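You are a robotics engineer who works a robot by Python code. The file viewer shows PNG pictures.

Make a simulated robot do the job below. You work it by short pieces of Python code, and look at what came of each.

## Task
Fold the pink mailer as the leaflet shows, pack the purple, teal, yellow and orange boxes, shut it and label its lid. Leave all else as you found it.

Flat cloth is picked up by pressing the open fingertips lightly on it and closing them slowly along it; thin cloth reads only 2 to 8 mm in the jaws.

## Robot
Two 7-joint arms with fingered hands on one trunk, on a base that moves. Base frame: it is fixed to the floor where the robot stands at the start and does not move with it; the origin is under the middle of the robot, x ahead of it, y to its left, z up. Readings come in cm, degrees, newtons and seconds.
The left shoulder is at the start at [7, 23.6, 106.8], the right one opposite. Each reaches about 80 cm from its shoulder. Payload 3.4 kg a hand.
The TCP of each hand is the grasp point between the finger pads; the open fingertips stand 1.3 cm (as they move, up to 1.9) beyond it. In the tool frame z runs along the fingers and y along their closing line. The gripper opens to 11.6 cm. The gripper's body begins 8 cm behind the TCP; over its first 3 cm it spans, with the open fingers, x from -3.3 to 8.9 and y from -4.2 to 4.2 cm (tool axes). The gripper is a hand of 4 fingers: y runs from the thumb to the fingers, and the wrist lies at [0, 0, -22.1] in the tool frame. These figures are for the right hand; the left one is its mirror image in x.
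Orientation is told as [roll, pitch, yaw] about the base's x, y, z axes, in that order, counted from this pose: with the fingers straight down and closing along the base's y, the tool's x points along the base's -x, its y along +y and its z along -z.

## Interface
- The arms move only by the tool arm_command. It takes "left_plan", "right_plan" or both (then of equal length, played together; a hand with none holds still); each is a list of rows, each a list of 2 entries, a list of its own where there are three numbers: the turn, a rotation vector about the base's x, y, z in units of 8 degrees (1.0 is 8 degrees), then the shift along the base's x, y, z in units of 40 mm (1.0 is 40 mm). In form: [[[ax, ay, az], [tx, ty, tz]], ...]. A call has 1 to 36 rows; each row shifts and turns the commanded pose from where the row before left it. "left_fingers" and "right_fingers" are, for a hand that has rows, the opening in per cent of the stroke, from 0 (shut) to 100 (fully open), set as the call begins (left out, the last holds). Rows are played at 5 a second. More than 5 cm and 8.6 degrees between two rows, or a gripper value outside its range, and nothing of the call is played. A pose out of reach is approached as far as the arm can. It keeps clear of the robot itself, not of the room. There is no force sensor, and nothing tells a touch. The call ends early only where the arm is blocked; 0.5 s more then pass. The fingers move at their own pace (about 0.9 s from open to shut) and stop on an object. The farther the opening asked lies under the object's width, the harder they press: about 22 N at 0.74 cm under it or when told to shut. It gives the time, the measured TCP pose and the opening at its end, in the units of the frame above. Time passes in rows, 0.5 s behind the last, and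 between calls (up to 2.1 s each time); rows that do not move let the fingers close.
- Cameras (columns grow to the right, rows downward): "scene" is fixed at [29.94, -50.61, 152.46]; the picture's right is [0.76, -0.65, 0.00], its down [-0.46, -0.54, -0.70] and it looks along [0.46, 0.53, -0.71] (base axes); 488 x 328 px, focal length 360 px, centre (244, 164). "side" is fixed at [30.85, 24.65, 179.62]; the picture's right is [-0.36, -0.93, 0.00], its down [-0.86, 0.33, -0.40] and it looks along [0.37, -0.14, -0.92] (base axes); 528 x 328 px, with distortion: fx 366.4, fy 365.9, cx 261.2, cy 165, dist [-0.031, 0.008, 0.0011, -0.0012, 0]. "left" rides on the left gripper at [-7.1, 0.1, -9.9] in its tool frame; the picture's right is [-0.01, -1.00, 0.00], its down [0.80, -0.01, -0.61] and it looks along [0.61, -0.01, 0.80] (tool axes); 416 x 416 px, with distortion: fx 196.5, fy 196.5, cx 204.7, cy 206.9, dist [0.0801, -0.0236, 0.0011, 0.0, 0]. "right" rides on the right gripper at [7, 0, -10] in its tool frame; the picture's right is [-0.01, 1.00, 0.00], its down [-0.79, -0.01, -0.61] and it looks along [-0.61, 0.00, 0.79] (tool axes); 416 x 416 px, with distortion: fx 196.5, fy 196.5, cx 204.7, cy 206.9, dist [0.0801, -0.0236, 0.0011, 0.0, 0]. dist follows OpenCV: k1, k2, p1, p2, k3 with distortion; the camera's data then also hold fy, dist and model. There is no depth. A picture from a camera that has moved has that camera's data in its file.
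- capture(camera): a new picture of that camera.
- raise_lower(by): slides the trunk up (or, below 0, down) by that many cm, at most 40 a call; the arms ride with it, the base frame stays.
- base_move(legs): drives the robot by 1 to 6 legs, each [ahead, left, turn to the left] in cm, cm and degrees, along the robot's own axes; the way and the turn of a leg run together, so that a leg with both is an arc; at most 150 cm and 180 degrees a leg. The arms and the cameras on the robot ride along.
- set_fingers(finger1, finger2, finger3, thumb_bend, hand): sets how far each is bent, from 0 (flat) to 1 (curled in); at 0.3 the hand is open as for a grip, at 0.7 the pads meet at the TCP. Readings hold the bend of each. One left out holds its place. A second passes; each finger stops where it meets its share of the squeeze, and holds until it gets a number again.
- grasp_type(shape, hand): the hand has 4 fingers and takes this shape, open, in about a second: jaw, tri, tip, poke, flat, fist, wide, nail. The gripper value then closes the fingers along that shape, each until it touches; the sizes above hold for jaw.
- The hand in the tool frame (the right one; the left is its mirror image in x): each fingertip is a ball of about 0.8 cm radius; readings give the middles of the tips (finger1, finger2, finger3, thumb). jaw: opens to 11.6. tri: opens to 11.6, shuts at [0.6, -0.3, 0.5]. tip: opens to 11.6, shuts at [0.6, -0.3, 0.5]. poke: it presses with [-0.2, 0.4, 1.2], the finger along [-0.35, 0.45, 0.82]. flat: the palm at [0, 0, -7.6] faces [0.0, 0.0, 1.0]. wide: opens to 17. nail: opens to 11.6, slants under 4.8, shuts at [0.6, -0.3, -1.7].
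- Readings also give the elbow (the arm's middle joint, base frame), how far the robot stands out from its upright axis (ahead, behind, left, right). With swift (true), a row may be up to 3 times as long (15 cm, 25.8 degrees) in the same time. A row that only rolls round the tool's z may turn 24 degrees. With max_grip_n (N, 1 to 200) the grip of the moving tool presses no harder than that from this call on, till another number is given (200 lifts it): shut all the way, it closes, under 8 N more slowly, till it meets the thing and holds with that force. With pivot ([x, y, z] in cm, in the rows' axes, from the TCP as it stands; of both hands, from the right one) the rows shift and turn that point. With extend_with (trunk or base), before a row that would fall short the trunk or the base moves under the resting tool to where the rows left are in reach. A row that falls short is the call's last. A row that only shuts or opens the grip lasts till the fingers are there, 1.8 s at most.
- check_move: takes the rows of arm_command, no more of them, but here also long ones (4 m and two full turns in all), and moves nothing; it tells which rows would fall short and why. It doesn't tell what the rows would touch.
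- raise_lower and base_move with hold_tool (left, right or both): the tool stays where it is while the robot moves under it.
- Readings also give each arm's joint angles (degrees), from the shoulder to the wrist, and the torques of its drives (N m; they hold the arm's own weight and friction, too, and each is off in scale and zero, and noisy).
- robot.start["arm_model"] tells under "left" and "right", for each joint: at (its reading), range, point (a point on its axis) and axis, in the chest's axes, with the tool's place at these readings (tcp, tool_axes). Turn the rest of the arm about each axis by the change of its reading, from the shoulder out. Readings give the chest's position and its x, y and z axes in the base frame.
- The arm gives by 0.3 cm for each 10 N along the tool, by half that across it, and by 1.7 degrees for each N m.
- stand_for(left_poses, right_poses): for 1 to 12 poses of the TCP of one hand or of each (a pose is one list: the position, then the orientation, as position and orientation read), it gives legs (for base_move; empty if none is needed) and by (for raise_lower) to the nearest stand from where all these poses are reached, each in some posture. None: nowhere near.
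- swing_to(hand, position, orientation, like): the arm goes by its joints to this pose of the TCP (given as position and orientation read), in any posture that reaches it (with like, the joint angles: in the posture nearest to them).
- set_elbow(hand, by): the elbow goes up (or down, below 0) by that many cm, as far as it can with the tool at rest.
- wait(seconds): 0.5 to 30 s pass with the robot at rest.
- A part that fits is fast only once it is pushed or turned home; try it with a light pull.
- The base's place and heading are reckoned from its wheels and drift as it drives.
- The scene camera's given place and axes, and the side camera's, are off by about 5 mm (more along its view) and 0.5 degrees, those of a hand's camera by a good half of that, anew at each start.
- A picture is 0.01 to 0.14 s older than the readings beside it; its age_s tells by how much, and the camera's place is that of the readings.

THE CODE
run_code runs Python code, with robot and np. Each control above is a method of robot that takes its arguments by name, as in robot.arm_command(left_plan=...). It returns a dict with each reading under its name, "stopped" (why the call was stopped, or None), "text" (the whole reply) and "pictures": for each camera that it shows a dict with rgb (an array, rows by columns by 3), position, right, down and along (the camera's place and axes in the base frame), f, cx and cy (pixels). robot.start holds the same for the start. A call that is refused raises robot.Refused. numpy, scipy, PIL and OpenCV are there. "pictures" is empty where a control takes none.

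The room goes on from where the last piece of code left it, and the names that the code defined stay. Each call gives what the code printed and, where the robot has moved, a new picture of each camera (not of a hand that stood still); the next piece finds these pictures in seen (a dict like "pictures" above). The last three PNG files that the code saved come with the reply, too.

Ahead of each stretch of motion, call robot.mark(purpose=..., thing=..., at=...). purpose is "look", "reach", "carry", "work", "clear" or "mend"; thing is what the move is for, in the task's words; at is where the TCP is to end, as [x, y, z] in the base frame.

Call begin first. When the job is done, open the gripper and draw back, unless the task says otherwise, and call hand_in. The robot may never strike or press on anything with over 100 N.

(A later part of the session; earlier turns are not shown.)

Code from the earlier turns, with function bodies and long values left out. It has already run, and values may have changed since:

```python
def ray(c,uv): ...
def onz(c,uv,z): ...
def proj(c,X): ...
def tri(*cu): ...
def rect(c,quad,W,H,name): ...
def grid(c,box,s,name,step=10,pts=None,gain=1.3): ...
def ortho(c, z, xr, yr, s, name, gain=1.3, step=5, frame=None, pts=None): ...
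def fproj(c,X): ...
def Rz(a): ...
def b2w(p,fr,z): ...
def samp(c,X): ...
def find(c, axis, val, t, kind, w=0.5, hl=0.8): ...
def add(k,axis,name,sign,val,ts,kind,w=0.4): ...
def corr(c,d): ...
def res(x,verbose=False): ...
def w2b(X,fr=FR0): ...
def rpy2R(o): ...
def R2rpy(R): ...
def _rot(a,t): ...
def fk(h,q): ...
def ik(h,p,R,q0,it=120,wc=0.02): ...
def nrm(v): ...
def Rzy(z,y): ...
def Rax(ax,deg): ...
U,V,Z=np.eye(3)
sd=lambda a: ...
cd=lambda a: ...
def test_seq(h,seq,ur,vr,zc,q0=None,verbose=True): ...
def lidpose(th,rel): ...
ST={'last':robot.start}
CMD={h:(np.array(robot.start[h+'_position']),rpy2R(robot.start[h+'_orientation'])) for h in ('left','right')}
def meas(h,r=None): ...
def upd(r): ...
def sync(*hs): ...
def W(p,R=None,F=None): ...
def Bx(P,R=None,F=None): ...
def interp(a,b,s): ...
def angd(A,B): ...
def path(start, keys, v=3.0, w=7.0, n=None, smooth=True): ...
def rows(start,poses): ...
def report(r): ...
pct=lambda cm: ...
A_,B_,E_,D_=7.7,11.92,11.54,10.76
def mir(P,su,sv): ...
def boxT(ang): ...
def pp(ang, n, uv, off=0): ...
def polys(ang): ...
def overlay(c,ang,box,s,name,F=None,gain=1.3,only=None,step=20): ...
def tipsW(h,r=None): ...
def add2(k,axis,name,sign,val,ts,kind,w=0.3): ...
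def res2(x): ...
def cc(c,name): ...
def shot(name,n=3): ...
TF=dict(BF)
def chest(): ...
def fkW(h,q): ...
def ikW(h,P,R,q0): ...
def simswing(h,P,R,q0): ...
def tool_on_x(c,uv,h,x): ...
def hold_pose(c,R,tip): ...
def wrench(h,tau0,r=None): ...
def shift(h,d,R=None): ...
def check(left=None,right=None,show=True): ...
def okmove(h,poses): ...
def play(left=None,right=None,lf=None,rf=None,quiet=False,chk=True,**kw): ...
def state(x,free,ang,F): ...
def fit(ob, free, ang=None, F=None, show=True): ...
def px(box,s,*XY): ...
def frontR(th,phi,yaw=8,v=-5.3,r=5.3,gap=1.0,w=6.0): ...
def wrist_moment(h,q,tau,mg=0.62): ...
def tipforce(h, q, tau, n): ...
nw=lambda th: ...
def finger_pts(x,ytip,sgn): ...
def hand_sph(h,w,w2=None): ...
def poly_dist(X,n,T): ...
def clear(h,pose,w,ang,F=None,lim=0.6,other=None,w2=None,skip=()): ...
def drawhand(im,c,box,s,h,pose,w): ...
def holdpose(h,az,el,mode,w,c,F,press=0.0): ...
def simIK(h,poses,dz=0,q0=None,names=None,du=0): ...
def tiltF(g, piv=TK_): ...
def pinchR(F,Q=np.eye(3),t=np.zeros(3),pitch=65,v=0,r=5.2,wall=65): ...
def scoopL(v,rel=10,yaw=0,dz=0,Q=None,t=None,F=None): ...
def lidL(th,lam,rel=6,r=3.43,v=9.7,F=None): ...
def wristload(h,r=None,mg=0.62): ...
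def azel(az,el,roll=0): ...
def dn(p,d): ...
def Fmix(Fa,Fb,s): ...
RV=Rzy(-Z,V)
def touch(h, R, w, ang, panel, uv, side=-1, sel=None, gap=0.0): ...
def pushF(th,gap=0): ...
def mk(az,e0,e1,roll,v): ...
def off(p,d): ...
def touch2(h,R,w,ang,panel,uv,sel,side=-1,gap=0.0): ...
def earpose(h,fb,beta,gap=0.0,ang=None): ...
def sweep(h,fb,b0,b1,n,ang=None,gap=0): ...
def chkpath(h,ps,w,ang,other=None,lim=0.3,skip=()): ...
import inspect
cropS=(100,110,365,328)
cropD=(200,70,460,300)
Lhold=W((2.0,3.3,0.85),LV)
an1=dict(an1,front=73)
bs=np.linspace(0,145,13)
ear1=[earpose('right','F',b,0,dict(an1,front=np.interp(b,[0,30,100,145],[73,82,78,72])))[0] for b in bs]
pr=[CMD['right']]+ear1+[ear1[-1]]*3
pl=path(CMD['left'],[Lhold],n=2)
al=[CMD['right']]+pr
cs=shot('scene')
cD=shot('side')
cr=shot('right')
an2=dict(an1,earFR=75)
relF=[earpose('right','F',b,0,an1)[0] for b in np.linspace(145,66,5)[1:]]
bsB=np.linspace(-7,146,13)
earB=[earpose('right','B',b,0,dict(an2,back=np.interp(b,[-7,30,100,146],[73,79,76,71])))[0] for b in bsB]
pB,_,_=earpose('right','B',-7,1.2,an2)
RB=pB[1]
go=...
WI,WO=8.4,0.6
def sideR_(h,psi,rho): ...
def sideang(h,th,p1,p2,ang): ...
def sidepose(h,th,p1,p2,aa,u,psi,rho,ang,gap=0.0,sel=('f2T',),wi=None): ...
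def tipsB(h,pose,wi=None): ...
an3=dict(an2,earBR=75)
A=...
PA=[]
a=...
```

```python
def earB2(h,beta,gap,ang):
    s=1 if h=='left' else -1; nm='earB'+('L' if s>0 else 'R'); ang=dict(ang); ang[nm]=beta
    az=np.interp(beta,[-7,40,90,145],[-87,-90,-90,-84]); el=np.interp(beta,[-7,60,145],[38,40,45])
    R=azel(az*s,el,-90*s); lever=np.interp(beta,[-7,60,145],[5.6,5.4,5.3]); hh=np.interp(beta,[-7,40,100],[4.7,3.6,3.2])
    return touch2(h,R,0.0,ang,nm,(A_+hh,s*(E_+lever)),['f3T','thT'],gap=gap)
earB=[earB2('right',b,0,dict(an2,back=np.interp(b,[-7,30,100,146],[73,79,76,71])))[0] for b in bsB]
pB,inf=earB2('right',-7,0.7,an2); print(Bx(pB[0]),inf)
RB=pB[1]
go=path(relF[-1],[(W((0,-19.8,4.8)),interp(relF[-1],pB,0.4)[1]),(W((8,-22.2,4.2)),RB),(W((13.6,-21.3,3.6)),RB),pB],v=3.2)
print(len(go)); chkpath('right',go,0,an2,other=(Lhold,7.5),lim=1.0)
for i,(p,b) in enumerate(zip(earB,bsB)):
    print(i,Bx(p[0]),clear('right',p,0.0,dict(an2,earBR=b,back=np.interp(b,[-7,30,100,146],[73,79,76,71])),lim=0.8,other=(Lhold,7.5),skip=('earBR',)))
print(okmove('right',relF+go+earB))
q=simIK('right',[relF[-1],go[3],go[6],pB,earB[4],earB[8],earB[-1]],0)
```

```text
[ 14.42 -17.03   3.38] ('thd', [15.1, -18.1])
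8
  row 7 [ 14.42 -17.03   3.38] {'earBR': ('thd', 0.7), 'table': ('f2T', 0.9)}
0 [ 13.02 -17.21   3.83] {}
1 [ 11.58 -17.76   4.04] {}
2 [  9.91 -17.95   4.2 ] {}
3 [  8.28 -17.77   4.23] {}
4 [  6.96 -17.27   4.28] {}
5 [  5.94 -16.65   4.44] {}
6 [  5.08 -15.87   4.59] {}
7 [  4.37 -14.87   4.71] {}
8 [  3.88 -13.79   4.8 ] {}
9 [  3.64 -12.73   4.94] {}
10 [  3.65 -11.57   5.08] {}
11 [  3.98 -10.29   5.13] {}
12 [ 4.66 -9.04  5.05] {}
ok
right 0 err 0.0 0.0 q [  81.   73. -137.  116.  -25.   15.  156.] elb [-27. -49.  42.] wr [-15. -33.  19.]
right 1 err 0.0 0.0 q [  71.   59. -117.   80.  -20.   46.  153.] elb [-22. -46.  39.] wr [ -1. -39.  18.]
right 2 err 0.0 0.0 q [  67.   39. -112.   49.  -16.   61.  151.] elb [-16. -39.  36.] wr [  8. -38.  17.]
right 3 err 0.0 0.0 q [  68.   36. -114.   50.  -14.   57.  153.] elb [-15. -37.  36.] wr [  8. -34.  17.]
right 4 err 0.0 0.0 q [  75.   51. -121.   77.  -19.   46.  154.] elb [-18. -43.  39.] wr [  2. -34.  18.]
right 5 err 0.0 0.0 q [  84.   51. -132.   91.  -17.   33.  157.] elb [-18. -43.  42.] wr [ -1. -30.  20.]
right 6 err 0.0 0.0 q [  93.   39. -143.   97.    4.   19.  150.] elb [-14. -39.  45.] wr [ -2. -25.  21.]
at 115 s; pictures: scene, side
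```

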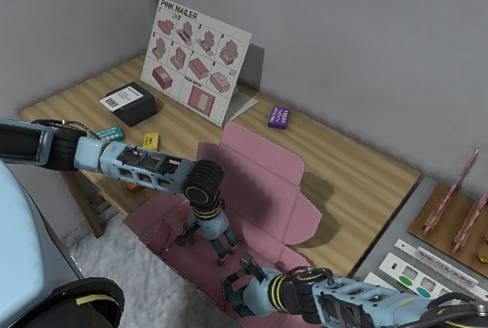

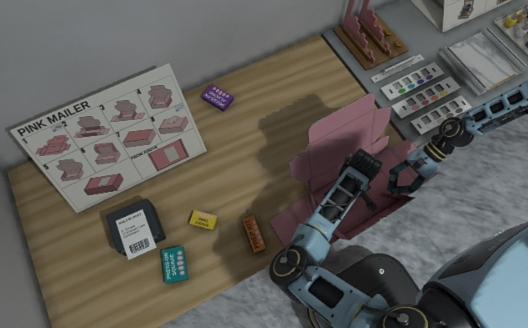

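```python
robot.mark(purpose='reach',thing='pink mailer: back-right ear',at=list(pB[0]))
r=play(right=relF+go)
cs=shot('scene'); cD=shot('side')
overlay(cs,an2,cropS,4,'s.png'); overlay(cD,an2,cropD,4,'d.png')
cr=shot('right'); overlay(cr,an2,(0,0,416,416),2,'r.png')
```

```text
t 118.4 stopped None
left box [1.77 3.23 1.5 ] z [ 0. -0. -1.] y [ 0. -1.  0.] err [-0.23 -0.07  0.65] 0.3 open 7.52 q [ 40.  19. -73.  93.  44. -89. -21.] elb [-11.  31.  26.] tau [3.02, 1.25, -0.43, 0.56, -0.25, 0.92, 0.05]
right box [ 14.57 -16.75   3.59] z [ 0.04  0.79 -0.62] y [ 1.   -0.05 -0.01] err [0.16 0.28 0.21] 0.3 open 0.0 q [  72.   35. -122.   52.   -6.   55.  150.] elb [ -9. -37.  37.] tau [18.32, 2.63, 5.89, -0.41, 0.45, 0.25, -0.02]
at 118 s; pictures: scene, right, side, s.png, d.png, r.png
```

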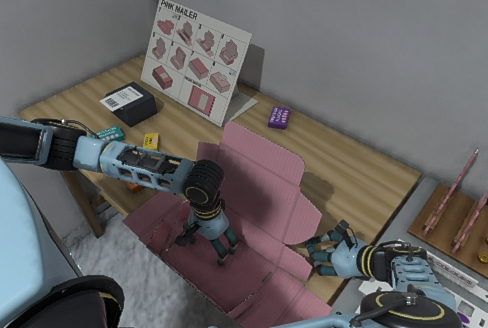

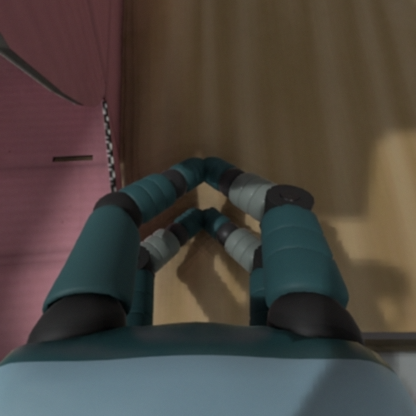

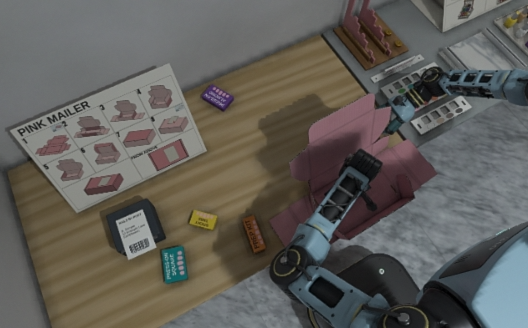

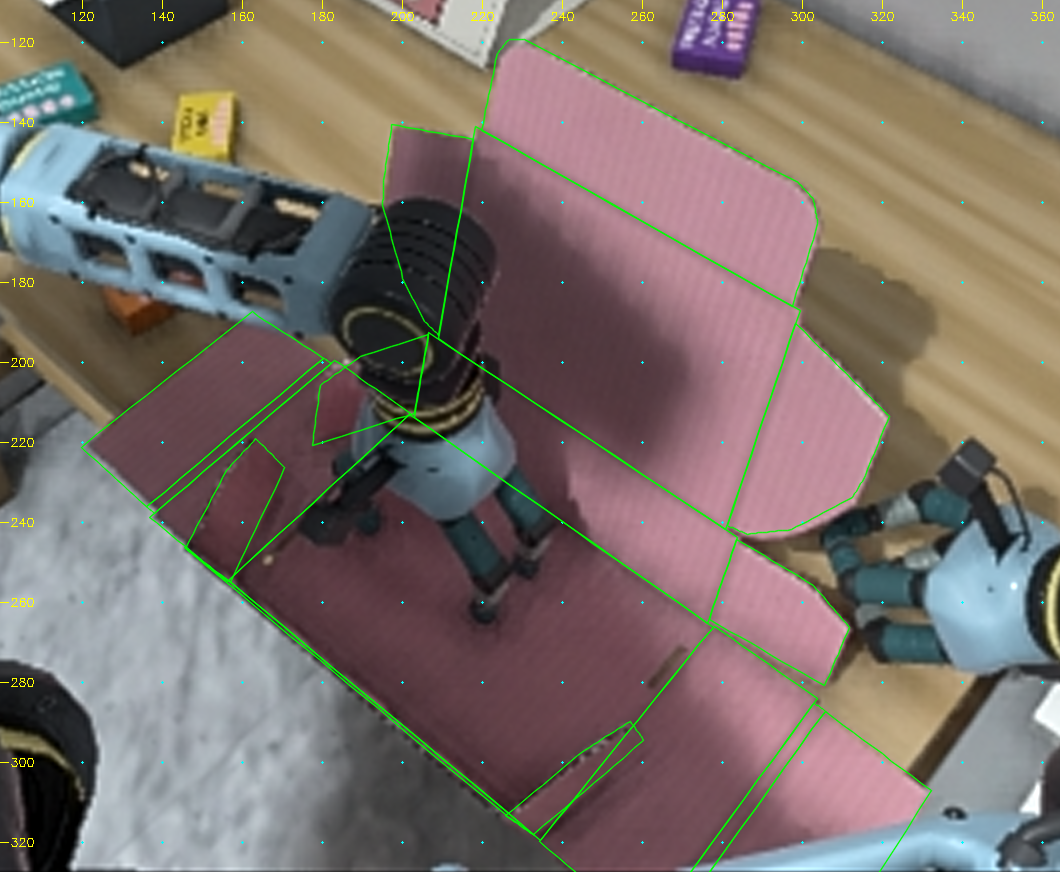

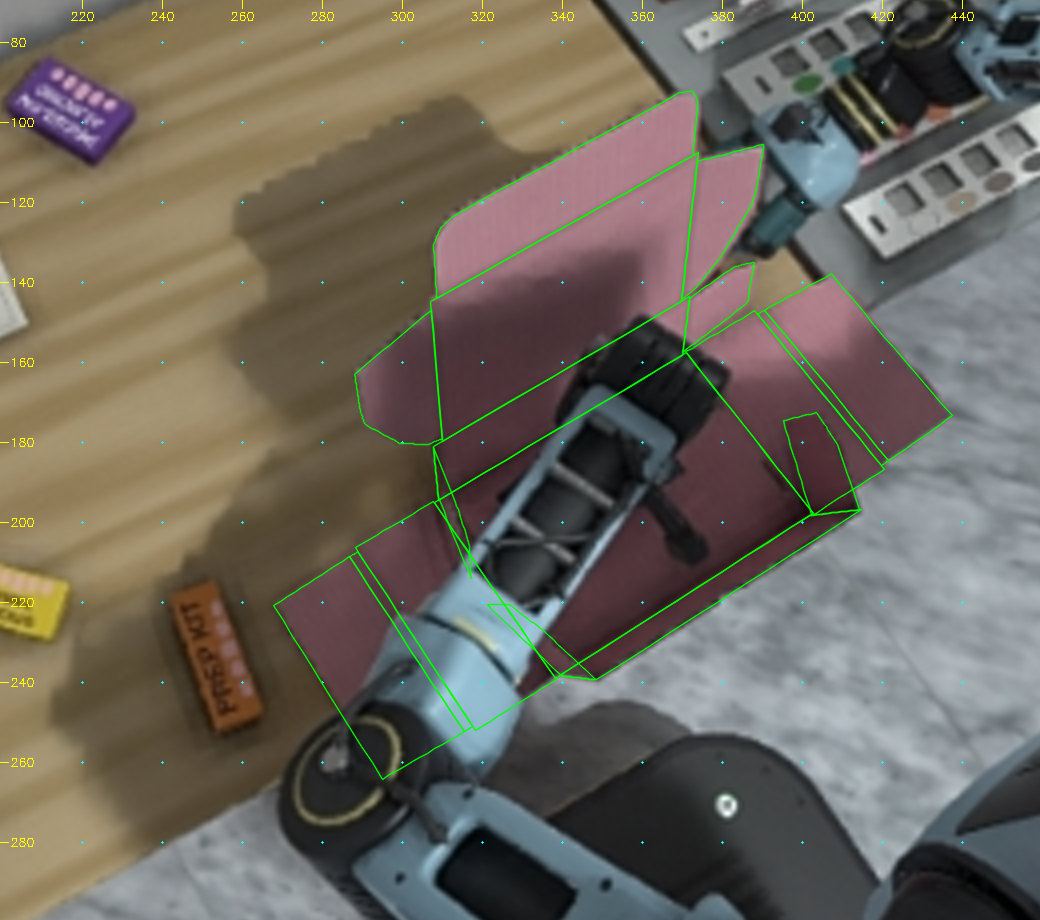

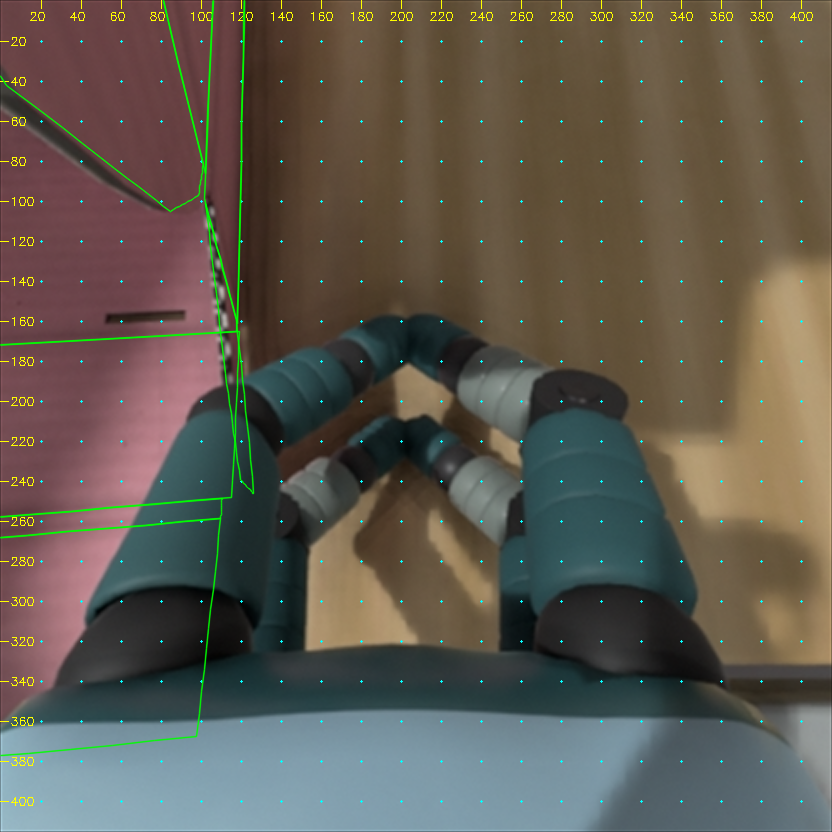

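```python
print([clear('right',p,0,an2,lim=2.0,skip=('earBR','sideR','spineR','innerR','base')).get('dustR') for p in earB])
robot.mark(purpose='work',thing='pink mailer: back-right ear',at=list(earB[-1][0]))
r=play(right=earB+[earB[-1]]*2)
a=dict(an2,earBR=145,earFR=78)
cs=shot('scene'); cD=shot('side')
overlay(cs,a,cropS,4,'s.png'); overlay(cD,a,cropD,4,'d.png')
cr=shot('right'); overlay(cr,a,(0,0,416,416),2,'r.png')
```

```text
[None, None, None, None, None, None, None, None, ('f1p', 2.0), ('f1p', 1.9), ('f1p', 1.9), ('f1p', 1.6), ('f1p', 1.0)]
t 122.0 stopped None
left box [1.85 3.42 1.58] z [-0.  0. -1.] y [ 0. -1. -0.] err [-0.15  0.12  0.73] 0.3 open 7.78 q [ 40.  19. -73.  92.  44. -89. -21.] elb [-11.  31.  26.] tau [2.27, -1.36, -1.86, 0.76, 0.9, 1.02, 0.19]
right box [ 4.96 -8.99  5.  ] z [ 0.08  0.7  -0.71] y [ 0.99 -0.11 -0.  ] err [ 0.3   0.04 -0.05] 0.5 open 0.0 q [  88.   43. -136.   97.  -16.   19.  167.] elb [-10. -40.  43.] tau [15.99, -0.57, 6.77, 0.51, 0.2, 0.13, 0.02]
at 122 s; pictures: scene, right, left, side, s.png, d.png, r.png
```

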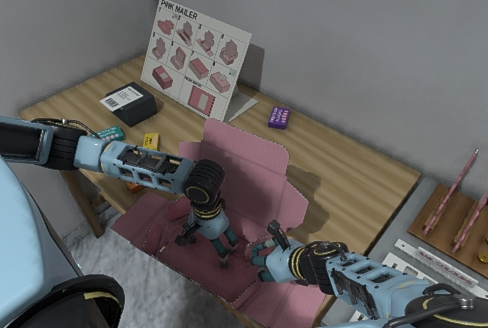

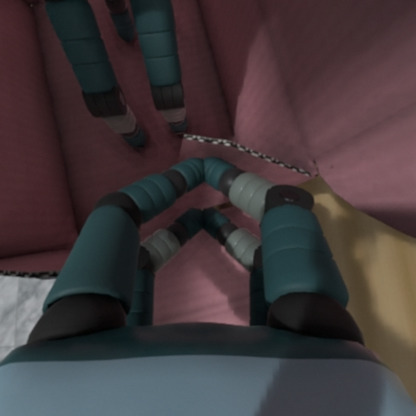

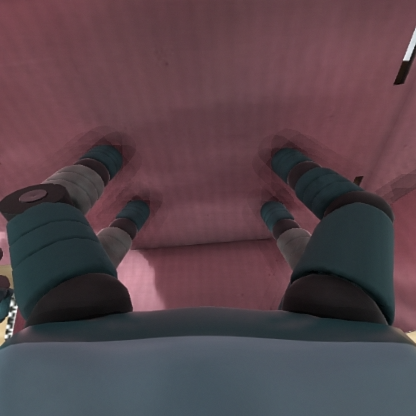

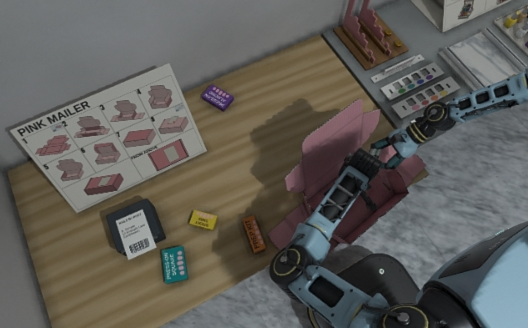

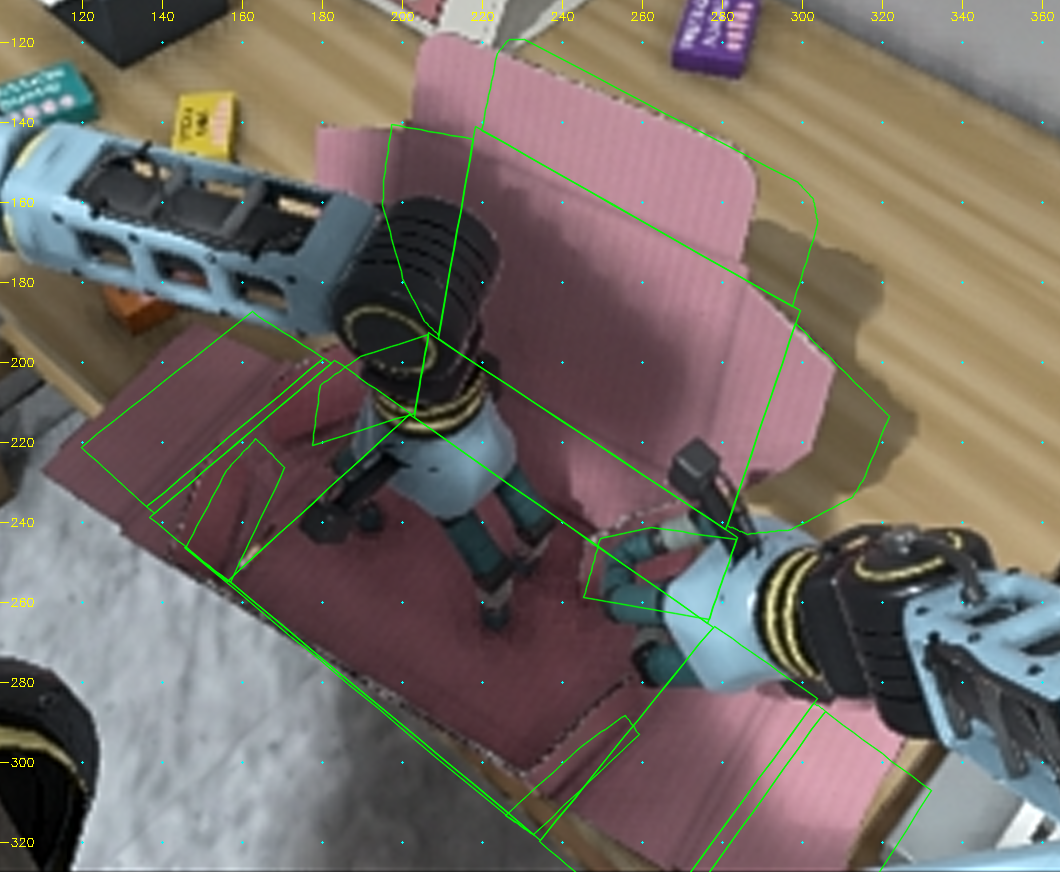

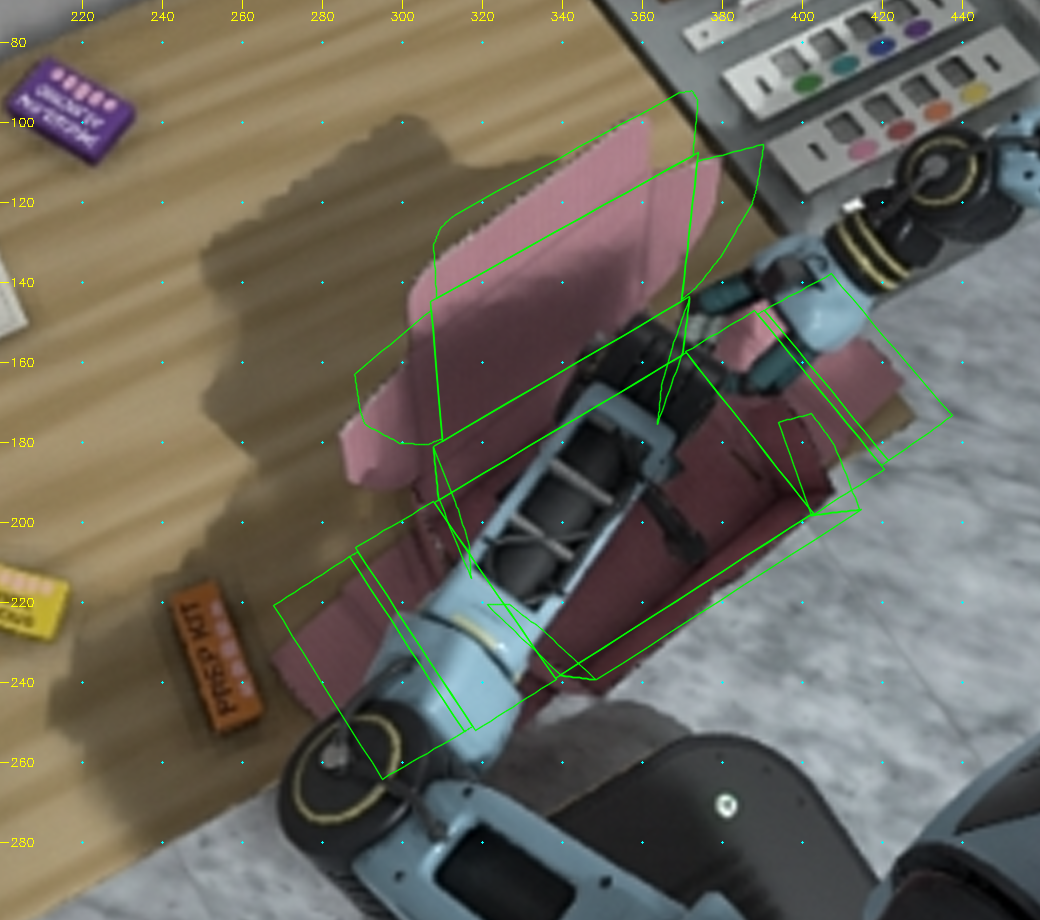

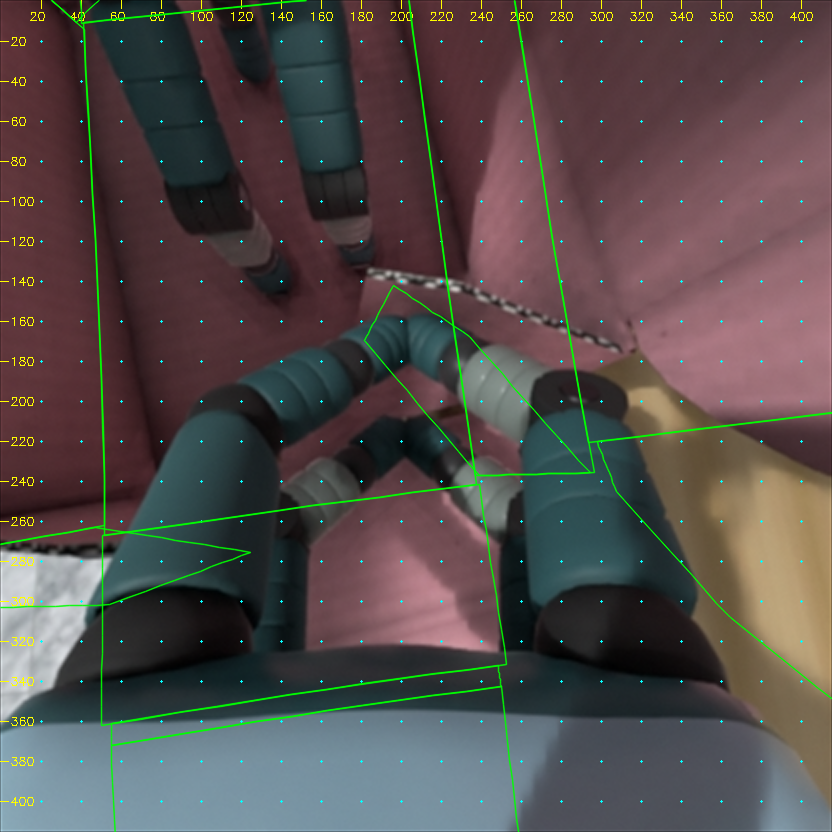

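```python
grid(cs,(100,110,365,328),5,'s.png',step=10,gain=1.5); grid(cD,(250,85,450,270),6,'d.png',step=10,gain=1.8)
cl=shot('left'); grid(cl,(0,0,416,330),3,'l.png',step=20,gain=1.6)
print(ST['last']['text']); print(wristload('left',mg=0.85),wristload('right'))
```

```text
clock: 122.0
left_position: [54.98, -10.73, 77.65]
left_orientation: [-0.2, -0.1, -169.6]
left_opening: 7.78
left_shape: jaw
left_bend: [0.4, 0.44, 0.43, 0.44]
left_fingertips: [[-1.85, 5.12, 0.52], [1.88, 4.62, 0.38], [1.85, -4.73, 0.51], [-1.78, -4.5, 0.5]]
left_joint angles: [40.3, 18.9, -72.8, 92.4, 43.6, -89.4, -21.2]
left_joint torques: [2.27, -1.36, -1.86, 0.76, 0.9, 1.02, 0.19]
left_elbow: [37.55, 14.0, 102.03]
right_position: [60.25, -22.39, 81.07]
right_orientation: [-0.4, 44.8, -86.4]
right_opening: 0.0
right_shape: jaw
right_bend: [0.71, 0.71, 0.72, 0.7]
right_fingertips: [[1.96, 0.74, 0.55], [-1.93, 0.57, 0.35], [-1.92, -0.36, 0.33], [1.85, -0.32, 0.35]]
right_joint angles: [87.6, 43.1, -135.5, 96.8, -16.3, 19.2, 166.9]
right_joint torques: [15.99, -0.57, 6.77, 0.51, 0.2, 0.13, 0.02]
right_elbow: [50.64, -55.72, 119.09]
right joints allow a turn about the tool's z of: [30.0, -360.0]
trunk travel left (down, up): [-72.5, 21.5]
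robot x, y, heading: [16.78, -18.99, 8.2]
stands out: [47.3, 26.3, 36.5, 48.6]
chest position: [17.05, -19.16, 122.12]
chest axes: [[0.9901, 0.1405, -0.0008], [-0.1405, 0.9901, 0.0002], [0.0009, -0.0001, 1.0]]
('lateral force on hand', array([2.1, 5.7, 0. ]), 'roll moment', array([ 0.  ,  0.  , -0.19])) ('lateral force on hand', array([-0. , -0.4, -0.4]), 'roll moment', array([-0.  , -0.01,  0.01]))
at 122 s; pictures: s.png, d.png, l.png
```

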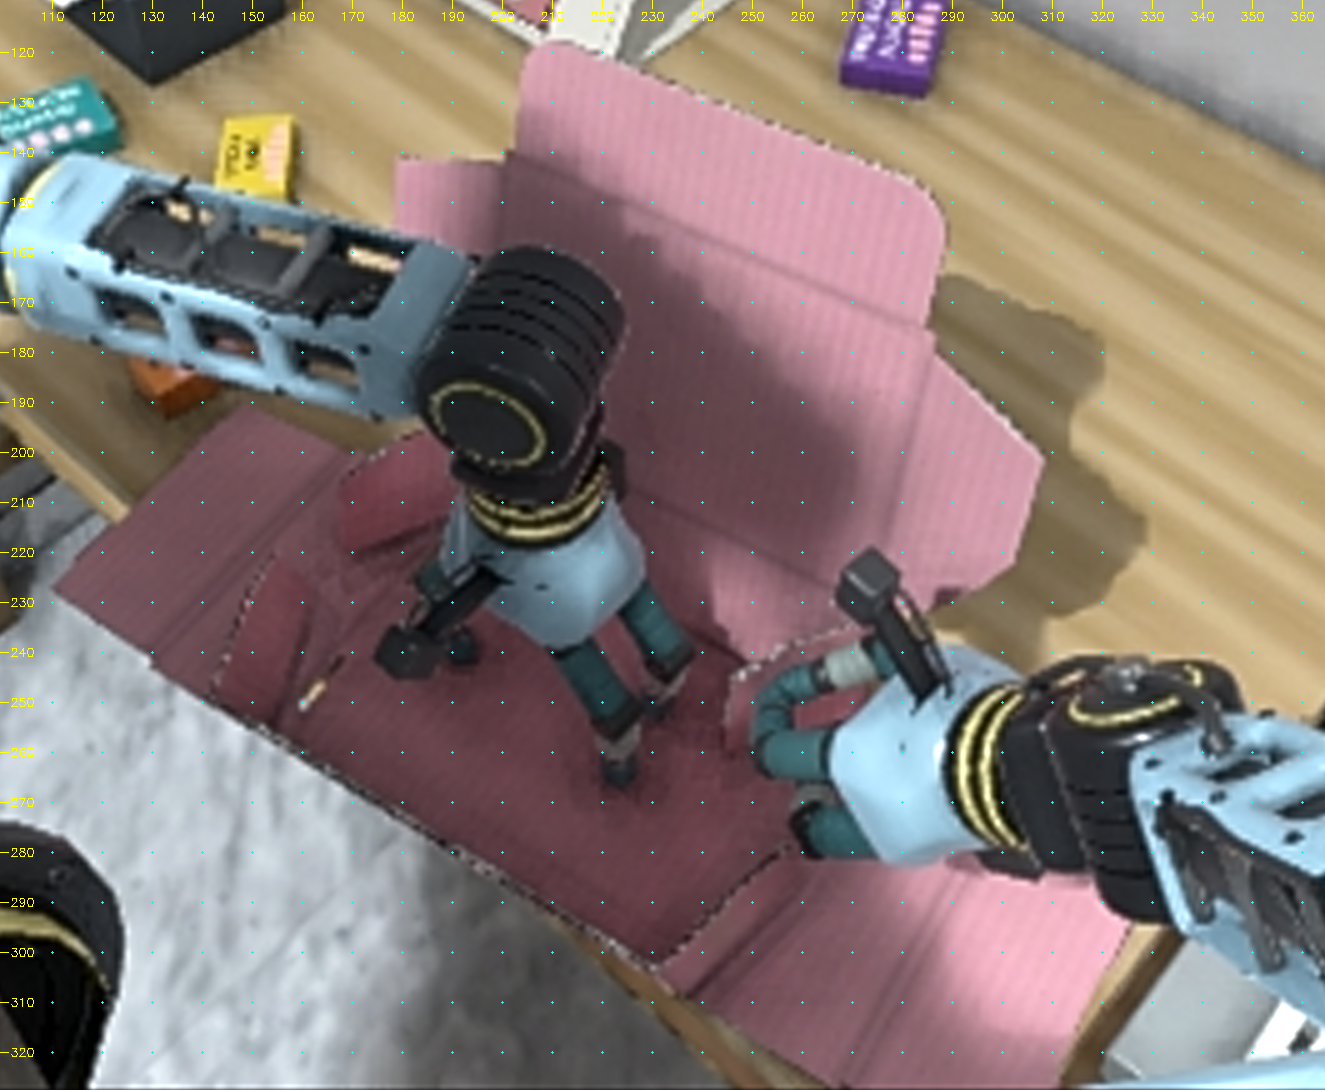

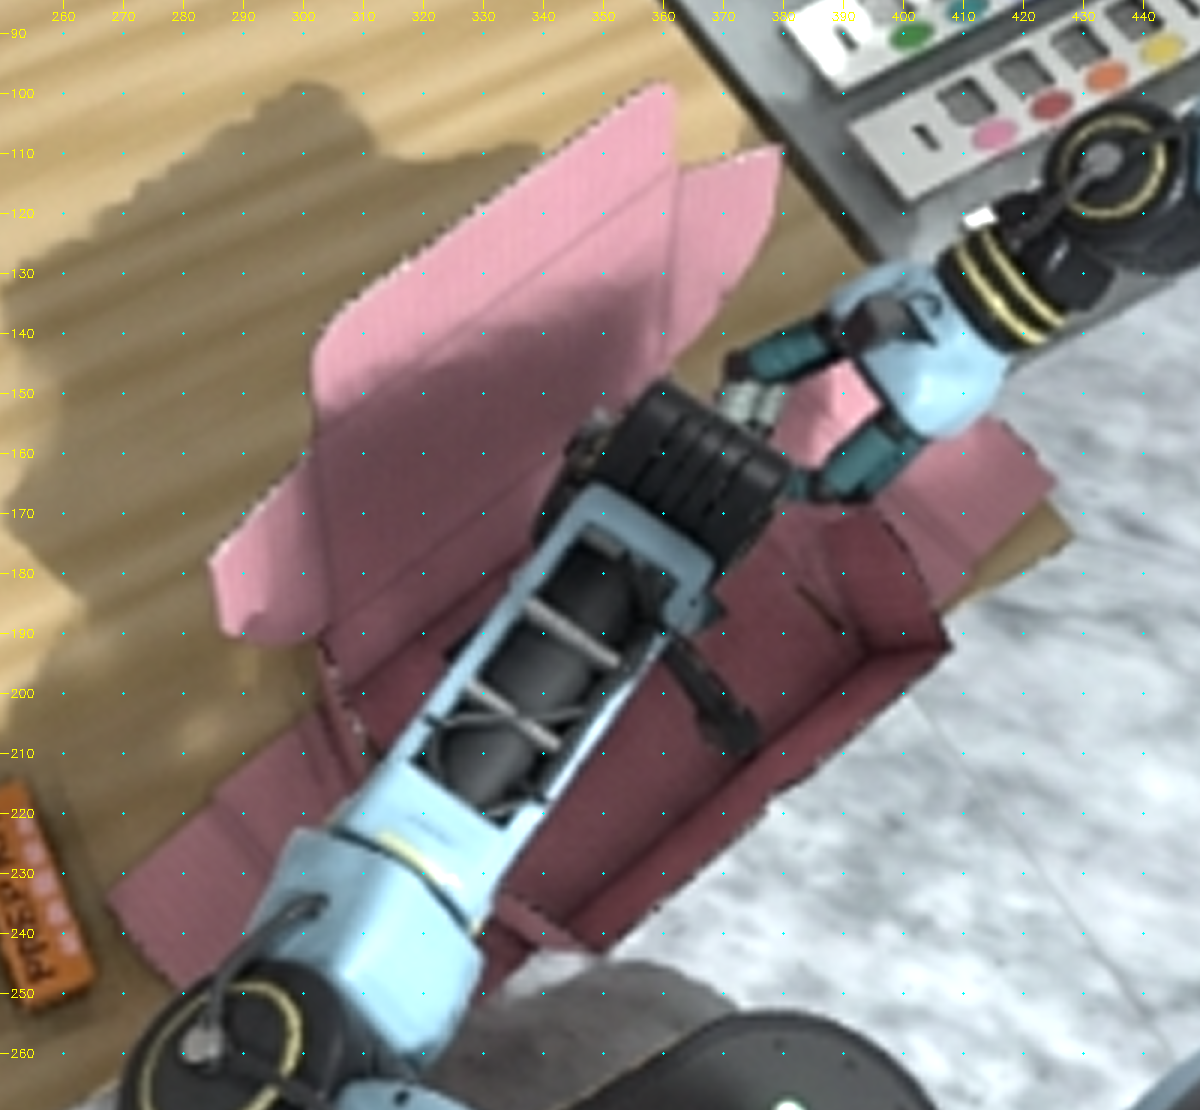

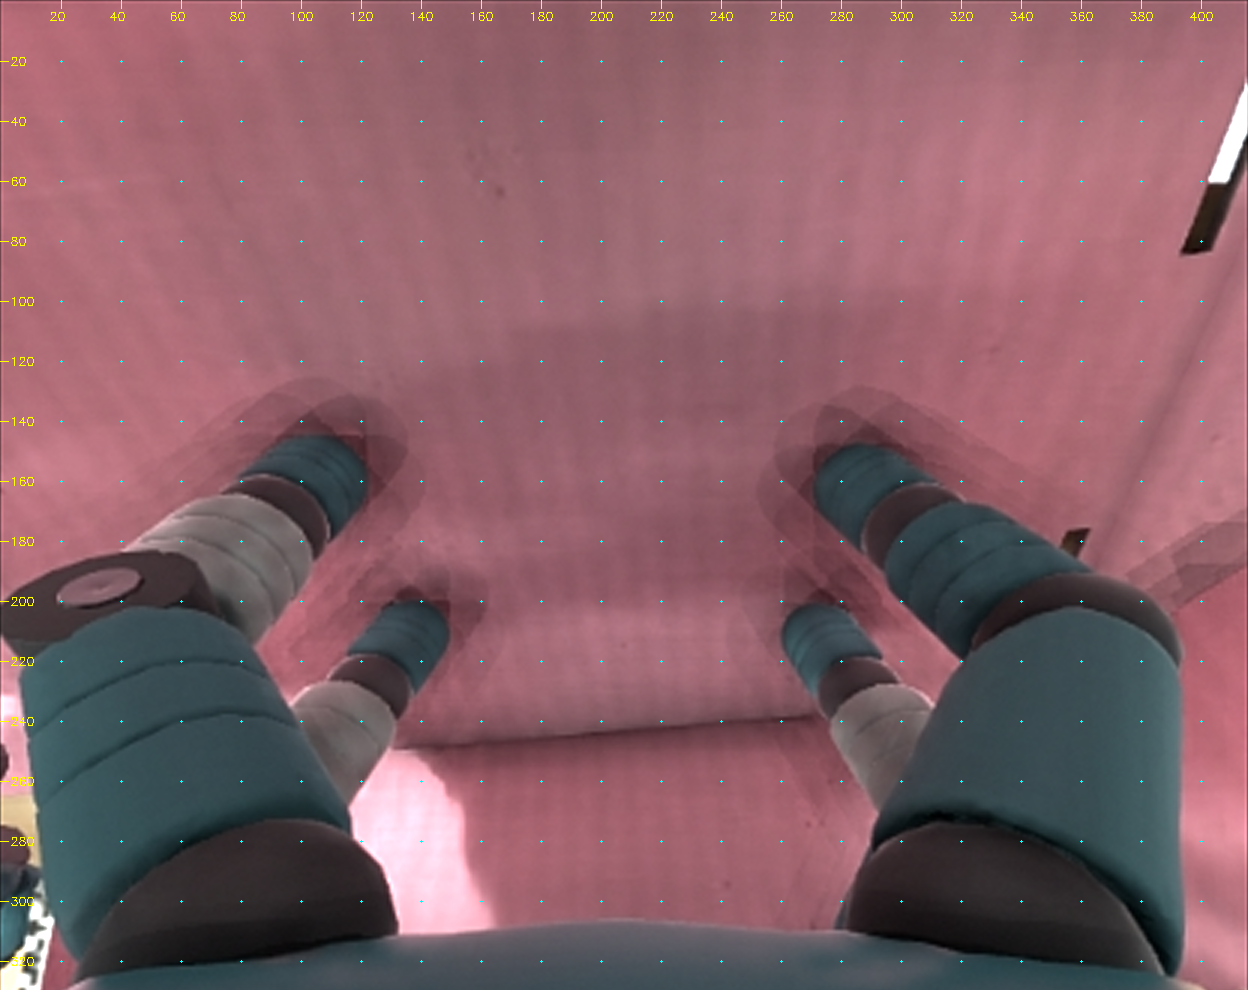

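```python
ob=[(cs,'innerL',(-7.2,26.3),(110.3,227.5)),(cs,'innerL',(7.2,26.3),(149,190.3)),(cs,'front',(-14.62,-11.54),(230.5,303)),(cs,'front',(-14.62,11.54),(142,250)),
    (cs,'sideR',(-7.8,-11.92),(236,308.5)),(cs,'dustR',(26.9,-16.8),(308.3,201.5)),(cs,'dustL',(26.9,16.8),(179,141)),(cs,'innerR',((-7,-26.3),(7,-26.3)),[(324.5,297),(311.5,326)]),
    (cD,'innerR',(-7.2,-26.3),(425.3,165)),(cD,'innerL',(7.2,26.3),(267.3,234)),(cD,'front',(-14.62,-11.54),(408.2,192)),(cD,'front',(-14.62,11.54),(349.5,243.3)),
    (cD,'base',(-7.7,-11.54),(393.5,193.3)),(cD,'dustR',(26.9,-16.8),(379.5,108.8)),(cD,'dustL',(26.9,16.8),(284.3,178)),
    (cr,'earBR',((14.45,-11.54),(14.2,-16.3)),[(300,169.5),(240,146)]),(cr,'earBR',(12.8,-18.86),(182,135))]
a4,F4=fit(ob,['du','dv','yaw','front','back','earBR'],ang=dict(an2,earBR=108,earFR=78))
a5,F5=fit(ob,['du','dv','dz','yaw','roll','pitch','front','back','earBR','sideR','sideL'],ang=dict(an2,earBR=108,earFR=78))
overlay(cs,a4,cropS,4,'s.png',F=F4); overlay(cr,a4,(0,0,416,416),2,'r.png',F=F4); overlay(cl,a4,(0,0,416,416),2,'l.png',F=F4)
print(clear('right',meas('right'),0,a4,F=F4,lim=1.5))
```

```text
{'du': (0.63, 0.09), 'dv': (1.78, 0.07), 'yaw': (7.42, 0.23), 'front': (71.62, 1.32), 'back': (78.09, 0.82), 'earBR': (125.45, 0.83)} res [-1.  -0.6 -0.4 -1.1 -0.2  0.1 -1.  -1.7  2.   0.3  1.3 -1.1 -1.6  0.1  0.6  1.   0.8 -0.3 -1.7 -0.4  0.1  0.1  0.   0.   1.4  0.6 -0.4 -1.2  0.8  1.   0.8
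 -0.1  0.3  0.1]
{'du': (0.68, 0.09), 'dv': (1.78, 0.12), 'dz': (-0.08, 0.17), 'yaw': (7.32, 0.23), 'roll': (-0.19, 0.57), 'pitch': (-0.58, 1.08), 'front': (72.1, 1.9), 'back': (77.72, 1.29), 'earBR': (125.31, 0.83), 'sideR': (-1.46, 2.84), 'sideL': (-1.29, 2.03)} res [-0.1  0.4  0.1 -0.3 -0.2  0.2 -0.7 -1.5  2.   0.5  1.1 -1.2 -1.7  0.1  0.5  0.9  0.2  0.3 -1.8 -0.4 -0.1  0.2 -0.3  0.1  1.2  0.7 -0.3 -1.2  0.6  1.1  0.5
 -0.2  0.3  0.2]
{'earFR': ('f3p', 0.1), 'earBR': ('f1n', 0.3)}
at 122 s; pictures: s.png, r.png, l.png
```

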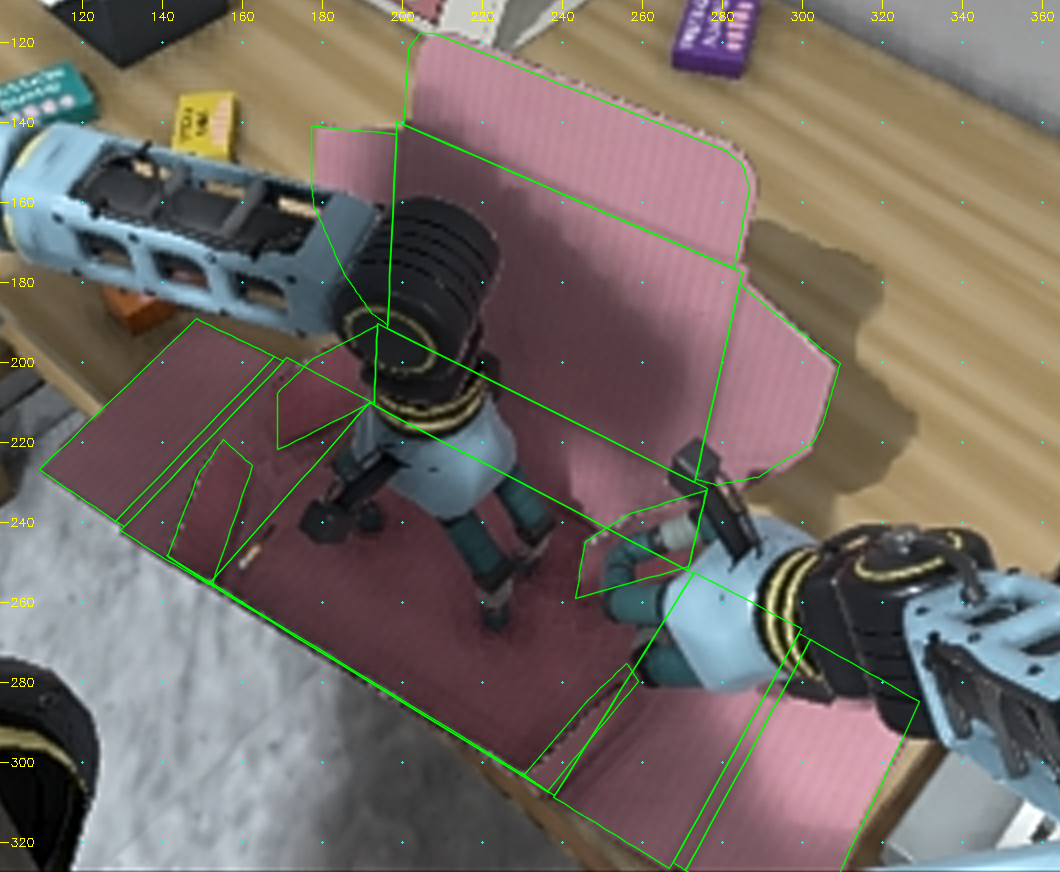

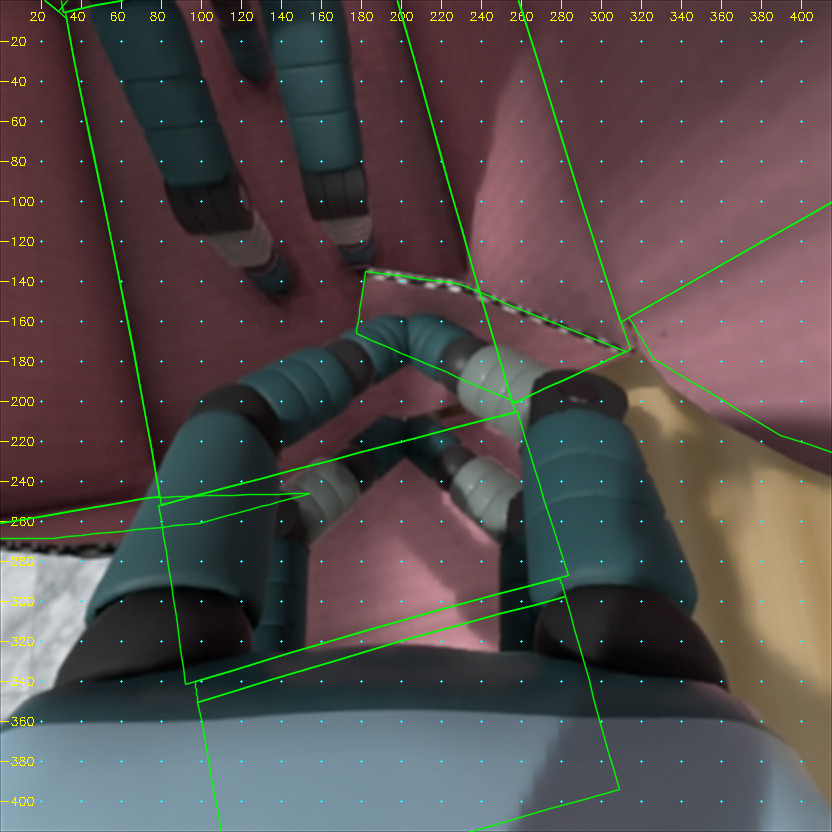

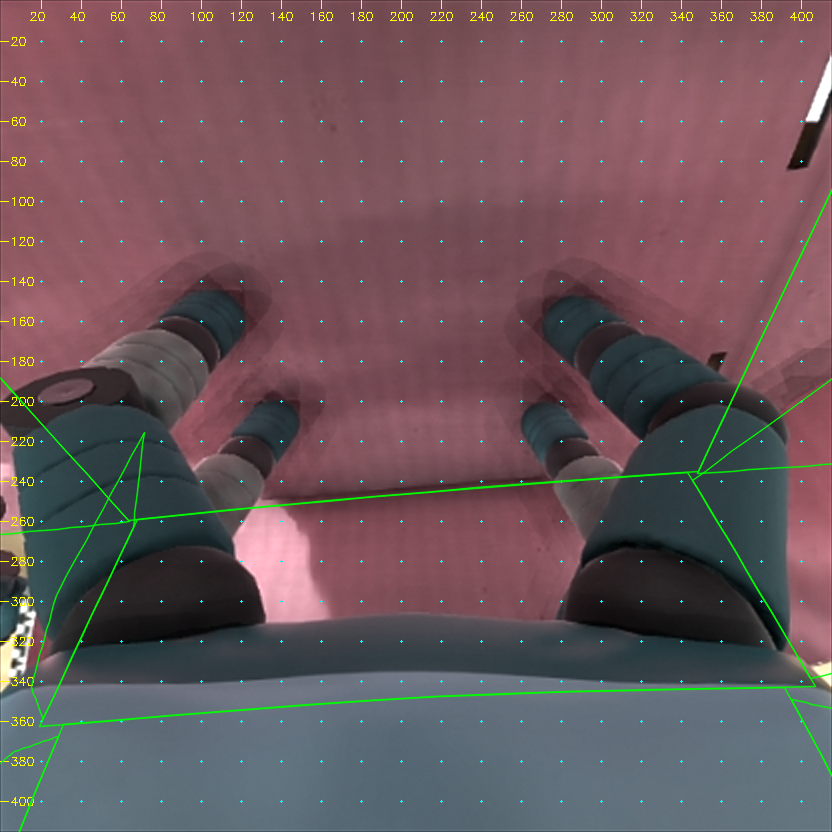

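```python
BF=F4; an2=dict(a4,earFR=78); print(Bx(BF['o'],F=TF),BF['a']-TF['a'],Bx(*CMD['left'])[0],Bx(*CMD['right'])[0])
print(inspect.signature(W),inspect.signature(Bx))
T=boxT(an2); h0=pp(an2,'back',(7.7,-11.54)); hx=nrm(pp(an2,'back',(14.6,-11.54))-h0)
Pb,Rb=Bx(*CMD['right']); tip=Pb+Rb@np.array([0,0,1.3])
e1=pp(dict(an2,earBR=125),'earBR',(11,-17))-h0; e2=pp(dict(an2,earBR=135),'earBR',(11,-17))-h0; sg=np.sign(np.cross(e1,e2)@hx)
def earrot(d,k=0.3):
    t=h0+Rax(hx,sg*d)@(tip-h0); R=Rax(Z,-k*d)@Rb; return W(t-R@np.array([0,0,1.3]),R)
more=[earrot(d) for d in (7,14,20,24)]
for p,d in zip(more,(7,14,20,24)): print(Bx(p[0]),clear('right',p,0,dict(an2,earBR=125+d,back=76),lim=1.0,other=(CMD['left'],7.5)))
```

```text
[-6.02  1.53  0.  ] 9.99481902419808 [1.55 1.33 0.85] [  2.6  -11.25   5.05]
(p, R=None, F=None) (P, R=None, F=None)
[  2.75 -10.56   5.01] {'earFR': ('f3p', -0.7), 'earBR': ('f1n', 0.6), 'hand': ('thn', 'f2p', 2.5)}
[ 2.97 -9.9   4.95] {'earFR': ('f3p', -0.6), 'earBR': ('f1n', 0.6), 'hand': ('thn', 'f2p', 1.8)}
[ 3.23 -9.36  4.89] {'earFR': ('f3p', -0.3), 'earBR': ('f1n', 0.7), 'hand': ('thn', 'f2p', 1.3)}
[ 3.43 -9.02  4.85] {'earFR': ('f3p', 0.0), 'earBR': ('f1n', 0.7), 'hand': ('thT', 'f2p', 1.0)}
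at 122 s; pictures: none, as the robot has not moved
```

```python
def earrot(d,ya):
    t=h0+Rax(hx,sg*d)@(tip-h0); R=Rax(Z,ya)@Rb; return W(t-R@np.array([0,0,1.3]),R)
more=[earrot(d,y) for d,y in ((4,6),(11,9),(17,9),(21,8))]
for p,d in zip(more,(4,11,17,21)): print(Bx(p[0]),clear('right',p,0,dict(an2,earBR=125+d,back=76),lim=1.2,other=(CMD['left'],7.5)))
print(okmove('right',more))
```

```text
[  2.78 -10.87   5.03] {'earFR': ('f3p', 0.4), 'earBR': ('f1n', 0.6)}
[  3.06 -10.22   4.98] {'earFR': ('f3p', 0.3), 'earBR': ('f1n', 0.6), 'hand': ('thn', 'f2p', 2.2)}
[ 3.32 -9.67  4.92] {'earFR': ('f3p', 0.3), 'earBR': ('f1n', 0.7), 'hand': ('thn', 'f2p', 1.7)}
[ 3.5  -9.33  4.88] {'earFR': ('f3p', 0.3), 'earBR': ('f1n', 0.7), 'hand': ('thn', 'f2p', 1.3)}
ok
at 122 s; pictures: scene, side
```

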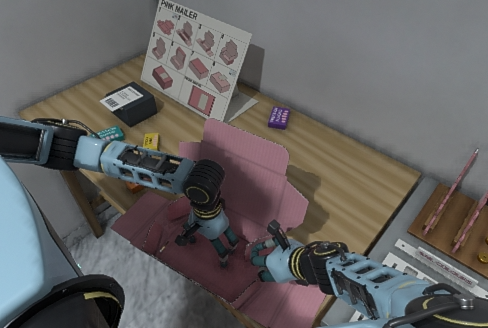

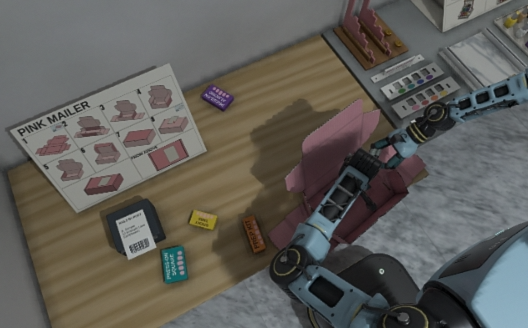

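```python
robot.mark(purpose='work',thing='pink mailer: back-right ear',at=list(more[-1][0]))
r=play(right=more)
a=dict(an2,earBR=145)
cs=shot('scene'); overlay(cs,a,cropS,4,'s.png')
cr=shot('right'); overlay(cr,a,(0,0,416,416),2,'r.png')
print(wristload('left',mg=0.85),wristload('right'),r['left_fingertips'])
```

```text
t 123.6 stopped None
left box [1.45 1.09 1.35] z [ 0. -0. -1.] y [-0.12 -0.99  0.  ] err [-0.1  -0.24  0.5 ] 0.3 open 6.58 q [ 40.  19. -73.  92.  44. -89. -21.] elb [-8. 30. 26.] tau [2.63, 3.23, -1.23, -0.32, -0.07, -0.64, -0.04]
right box [ 3.71 -9.15  4.92] z [ 0.06  0.71 -0.71] y [ 1.   -0.09 -0.  ] err [0.2  0.18 0.04] 0.3 open 0.0 q [  86.   37. -133.   90.  -17.   27.  165.] elb [-14. -38.  42.] tau [16.36, -0.14, 7.23, 0.52, 0.28, 0.1, 0.0]
('lateral force on hand', array([ 0.4, -2.8,  0. ]), 'roll moment', array([-0.  ,  0.  ,  0.04])) ('lateral force on hand', array([-0.4, -0.5, -0.6]), 'roll moment', array([-0., -0.,  0.])) [[-1.83, 4.48, 0.57], [1.92, 3.95, 0.35], [1.84, -4.34, 0.31], [-1.87, -4.07, 0.31]]
at 124 s; pictures: scene, right, left, side, s.png, r.png
```

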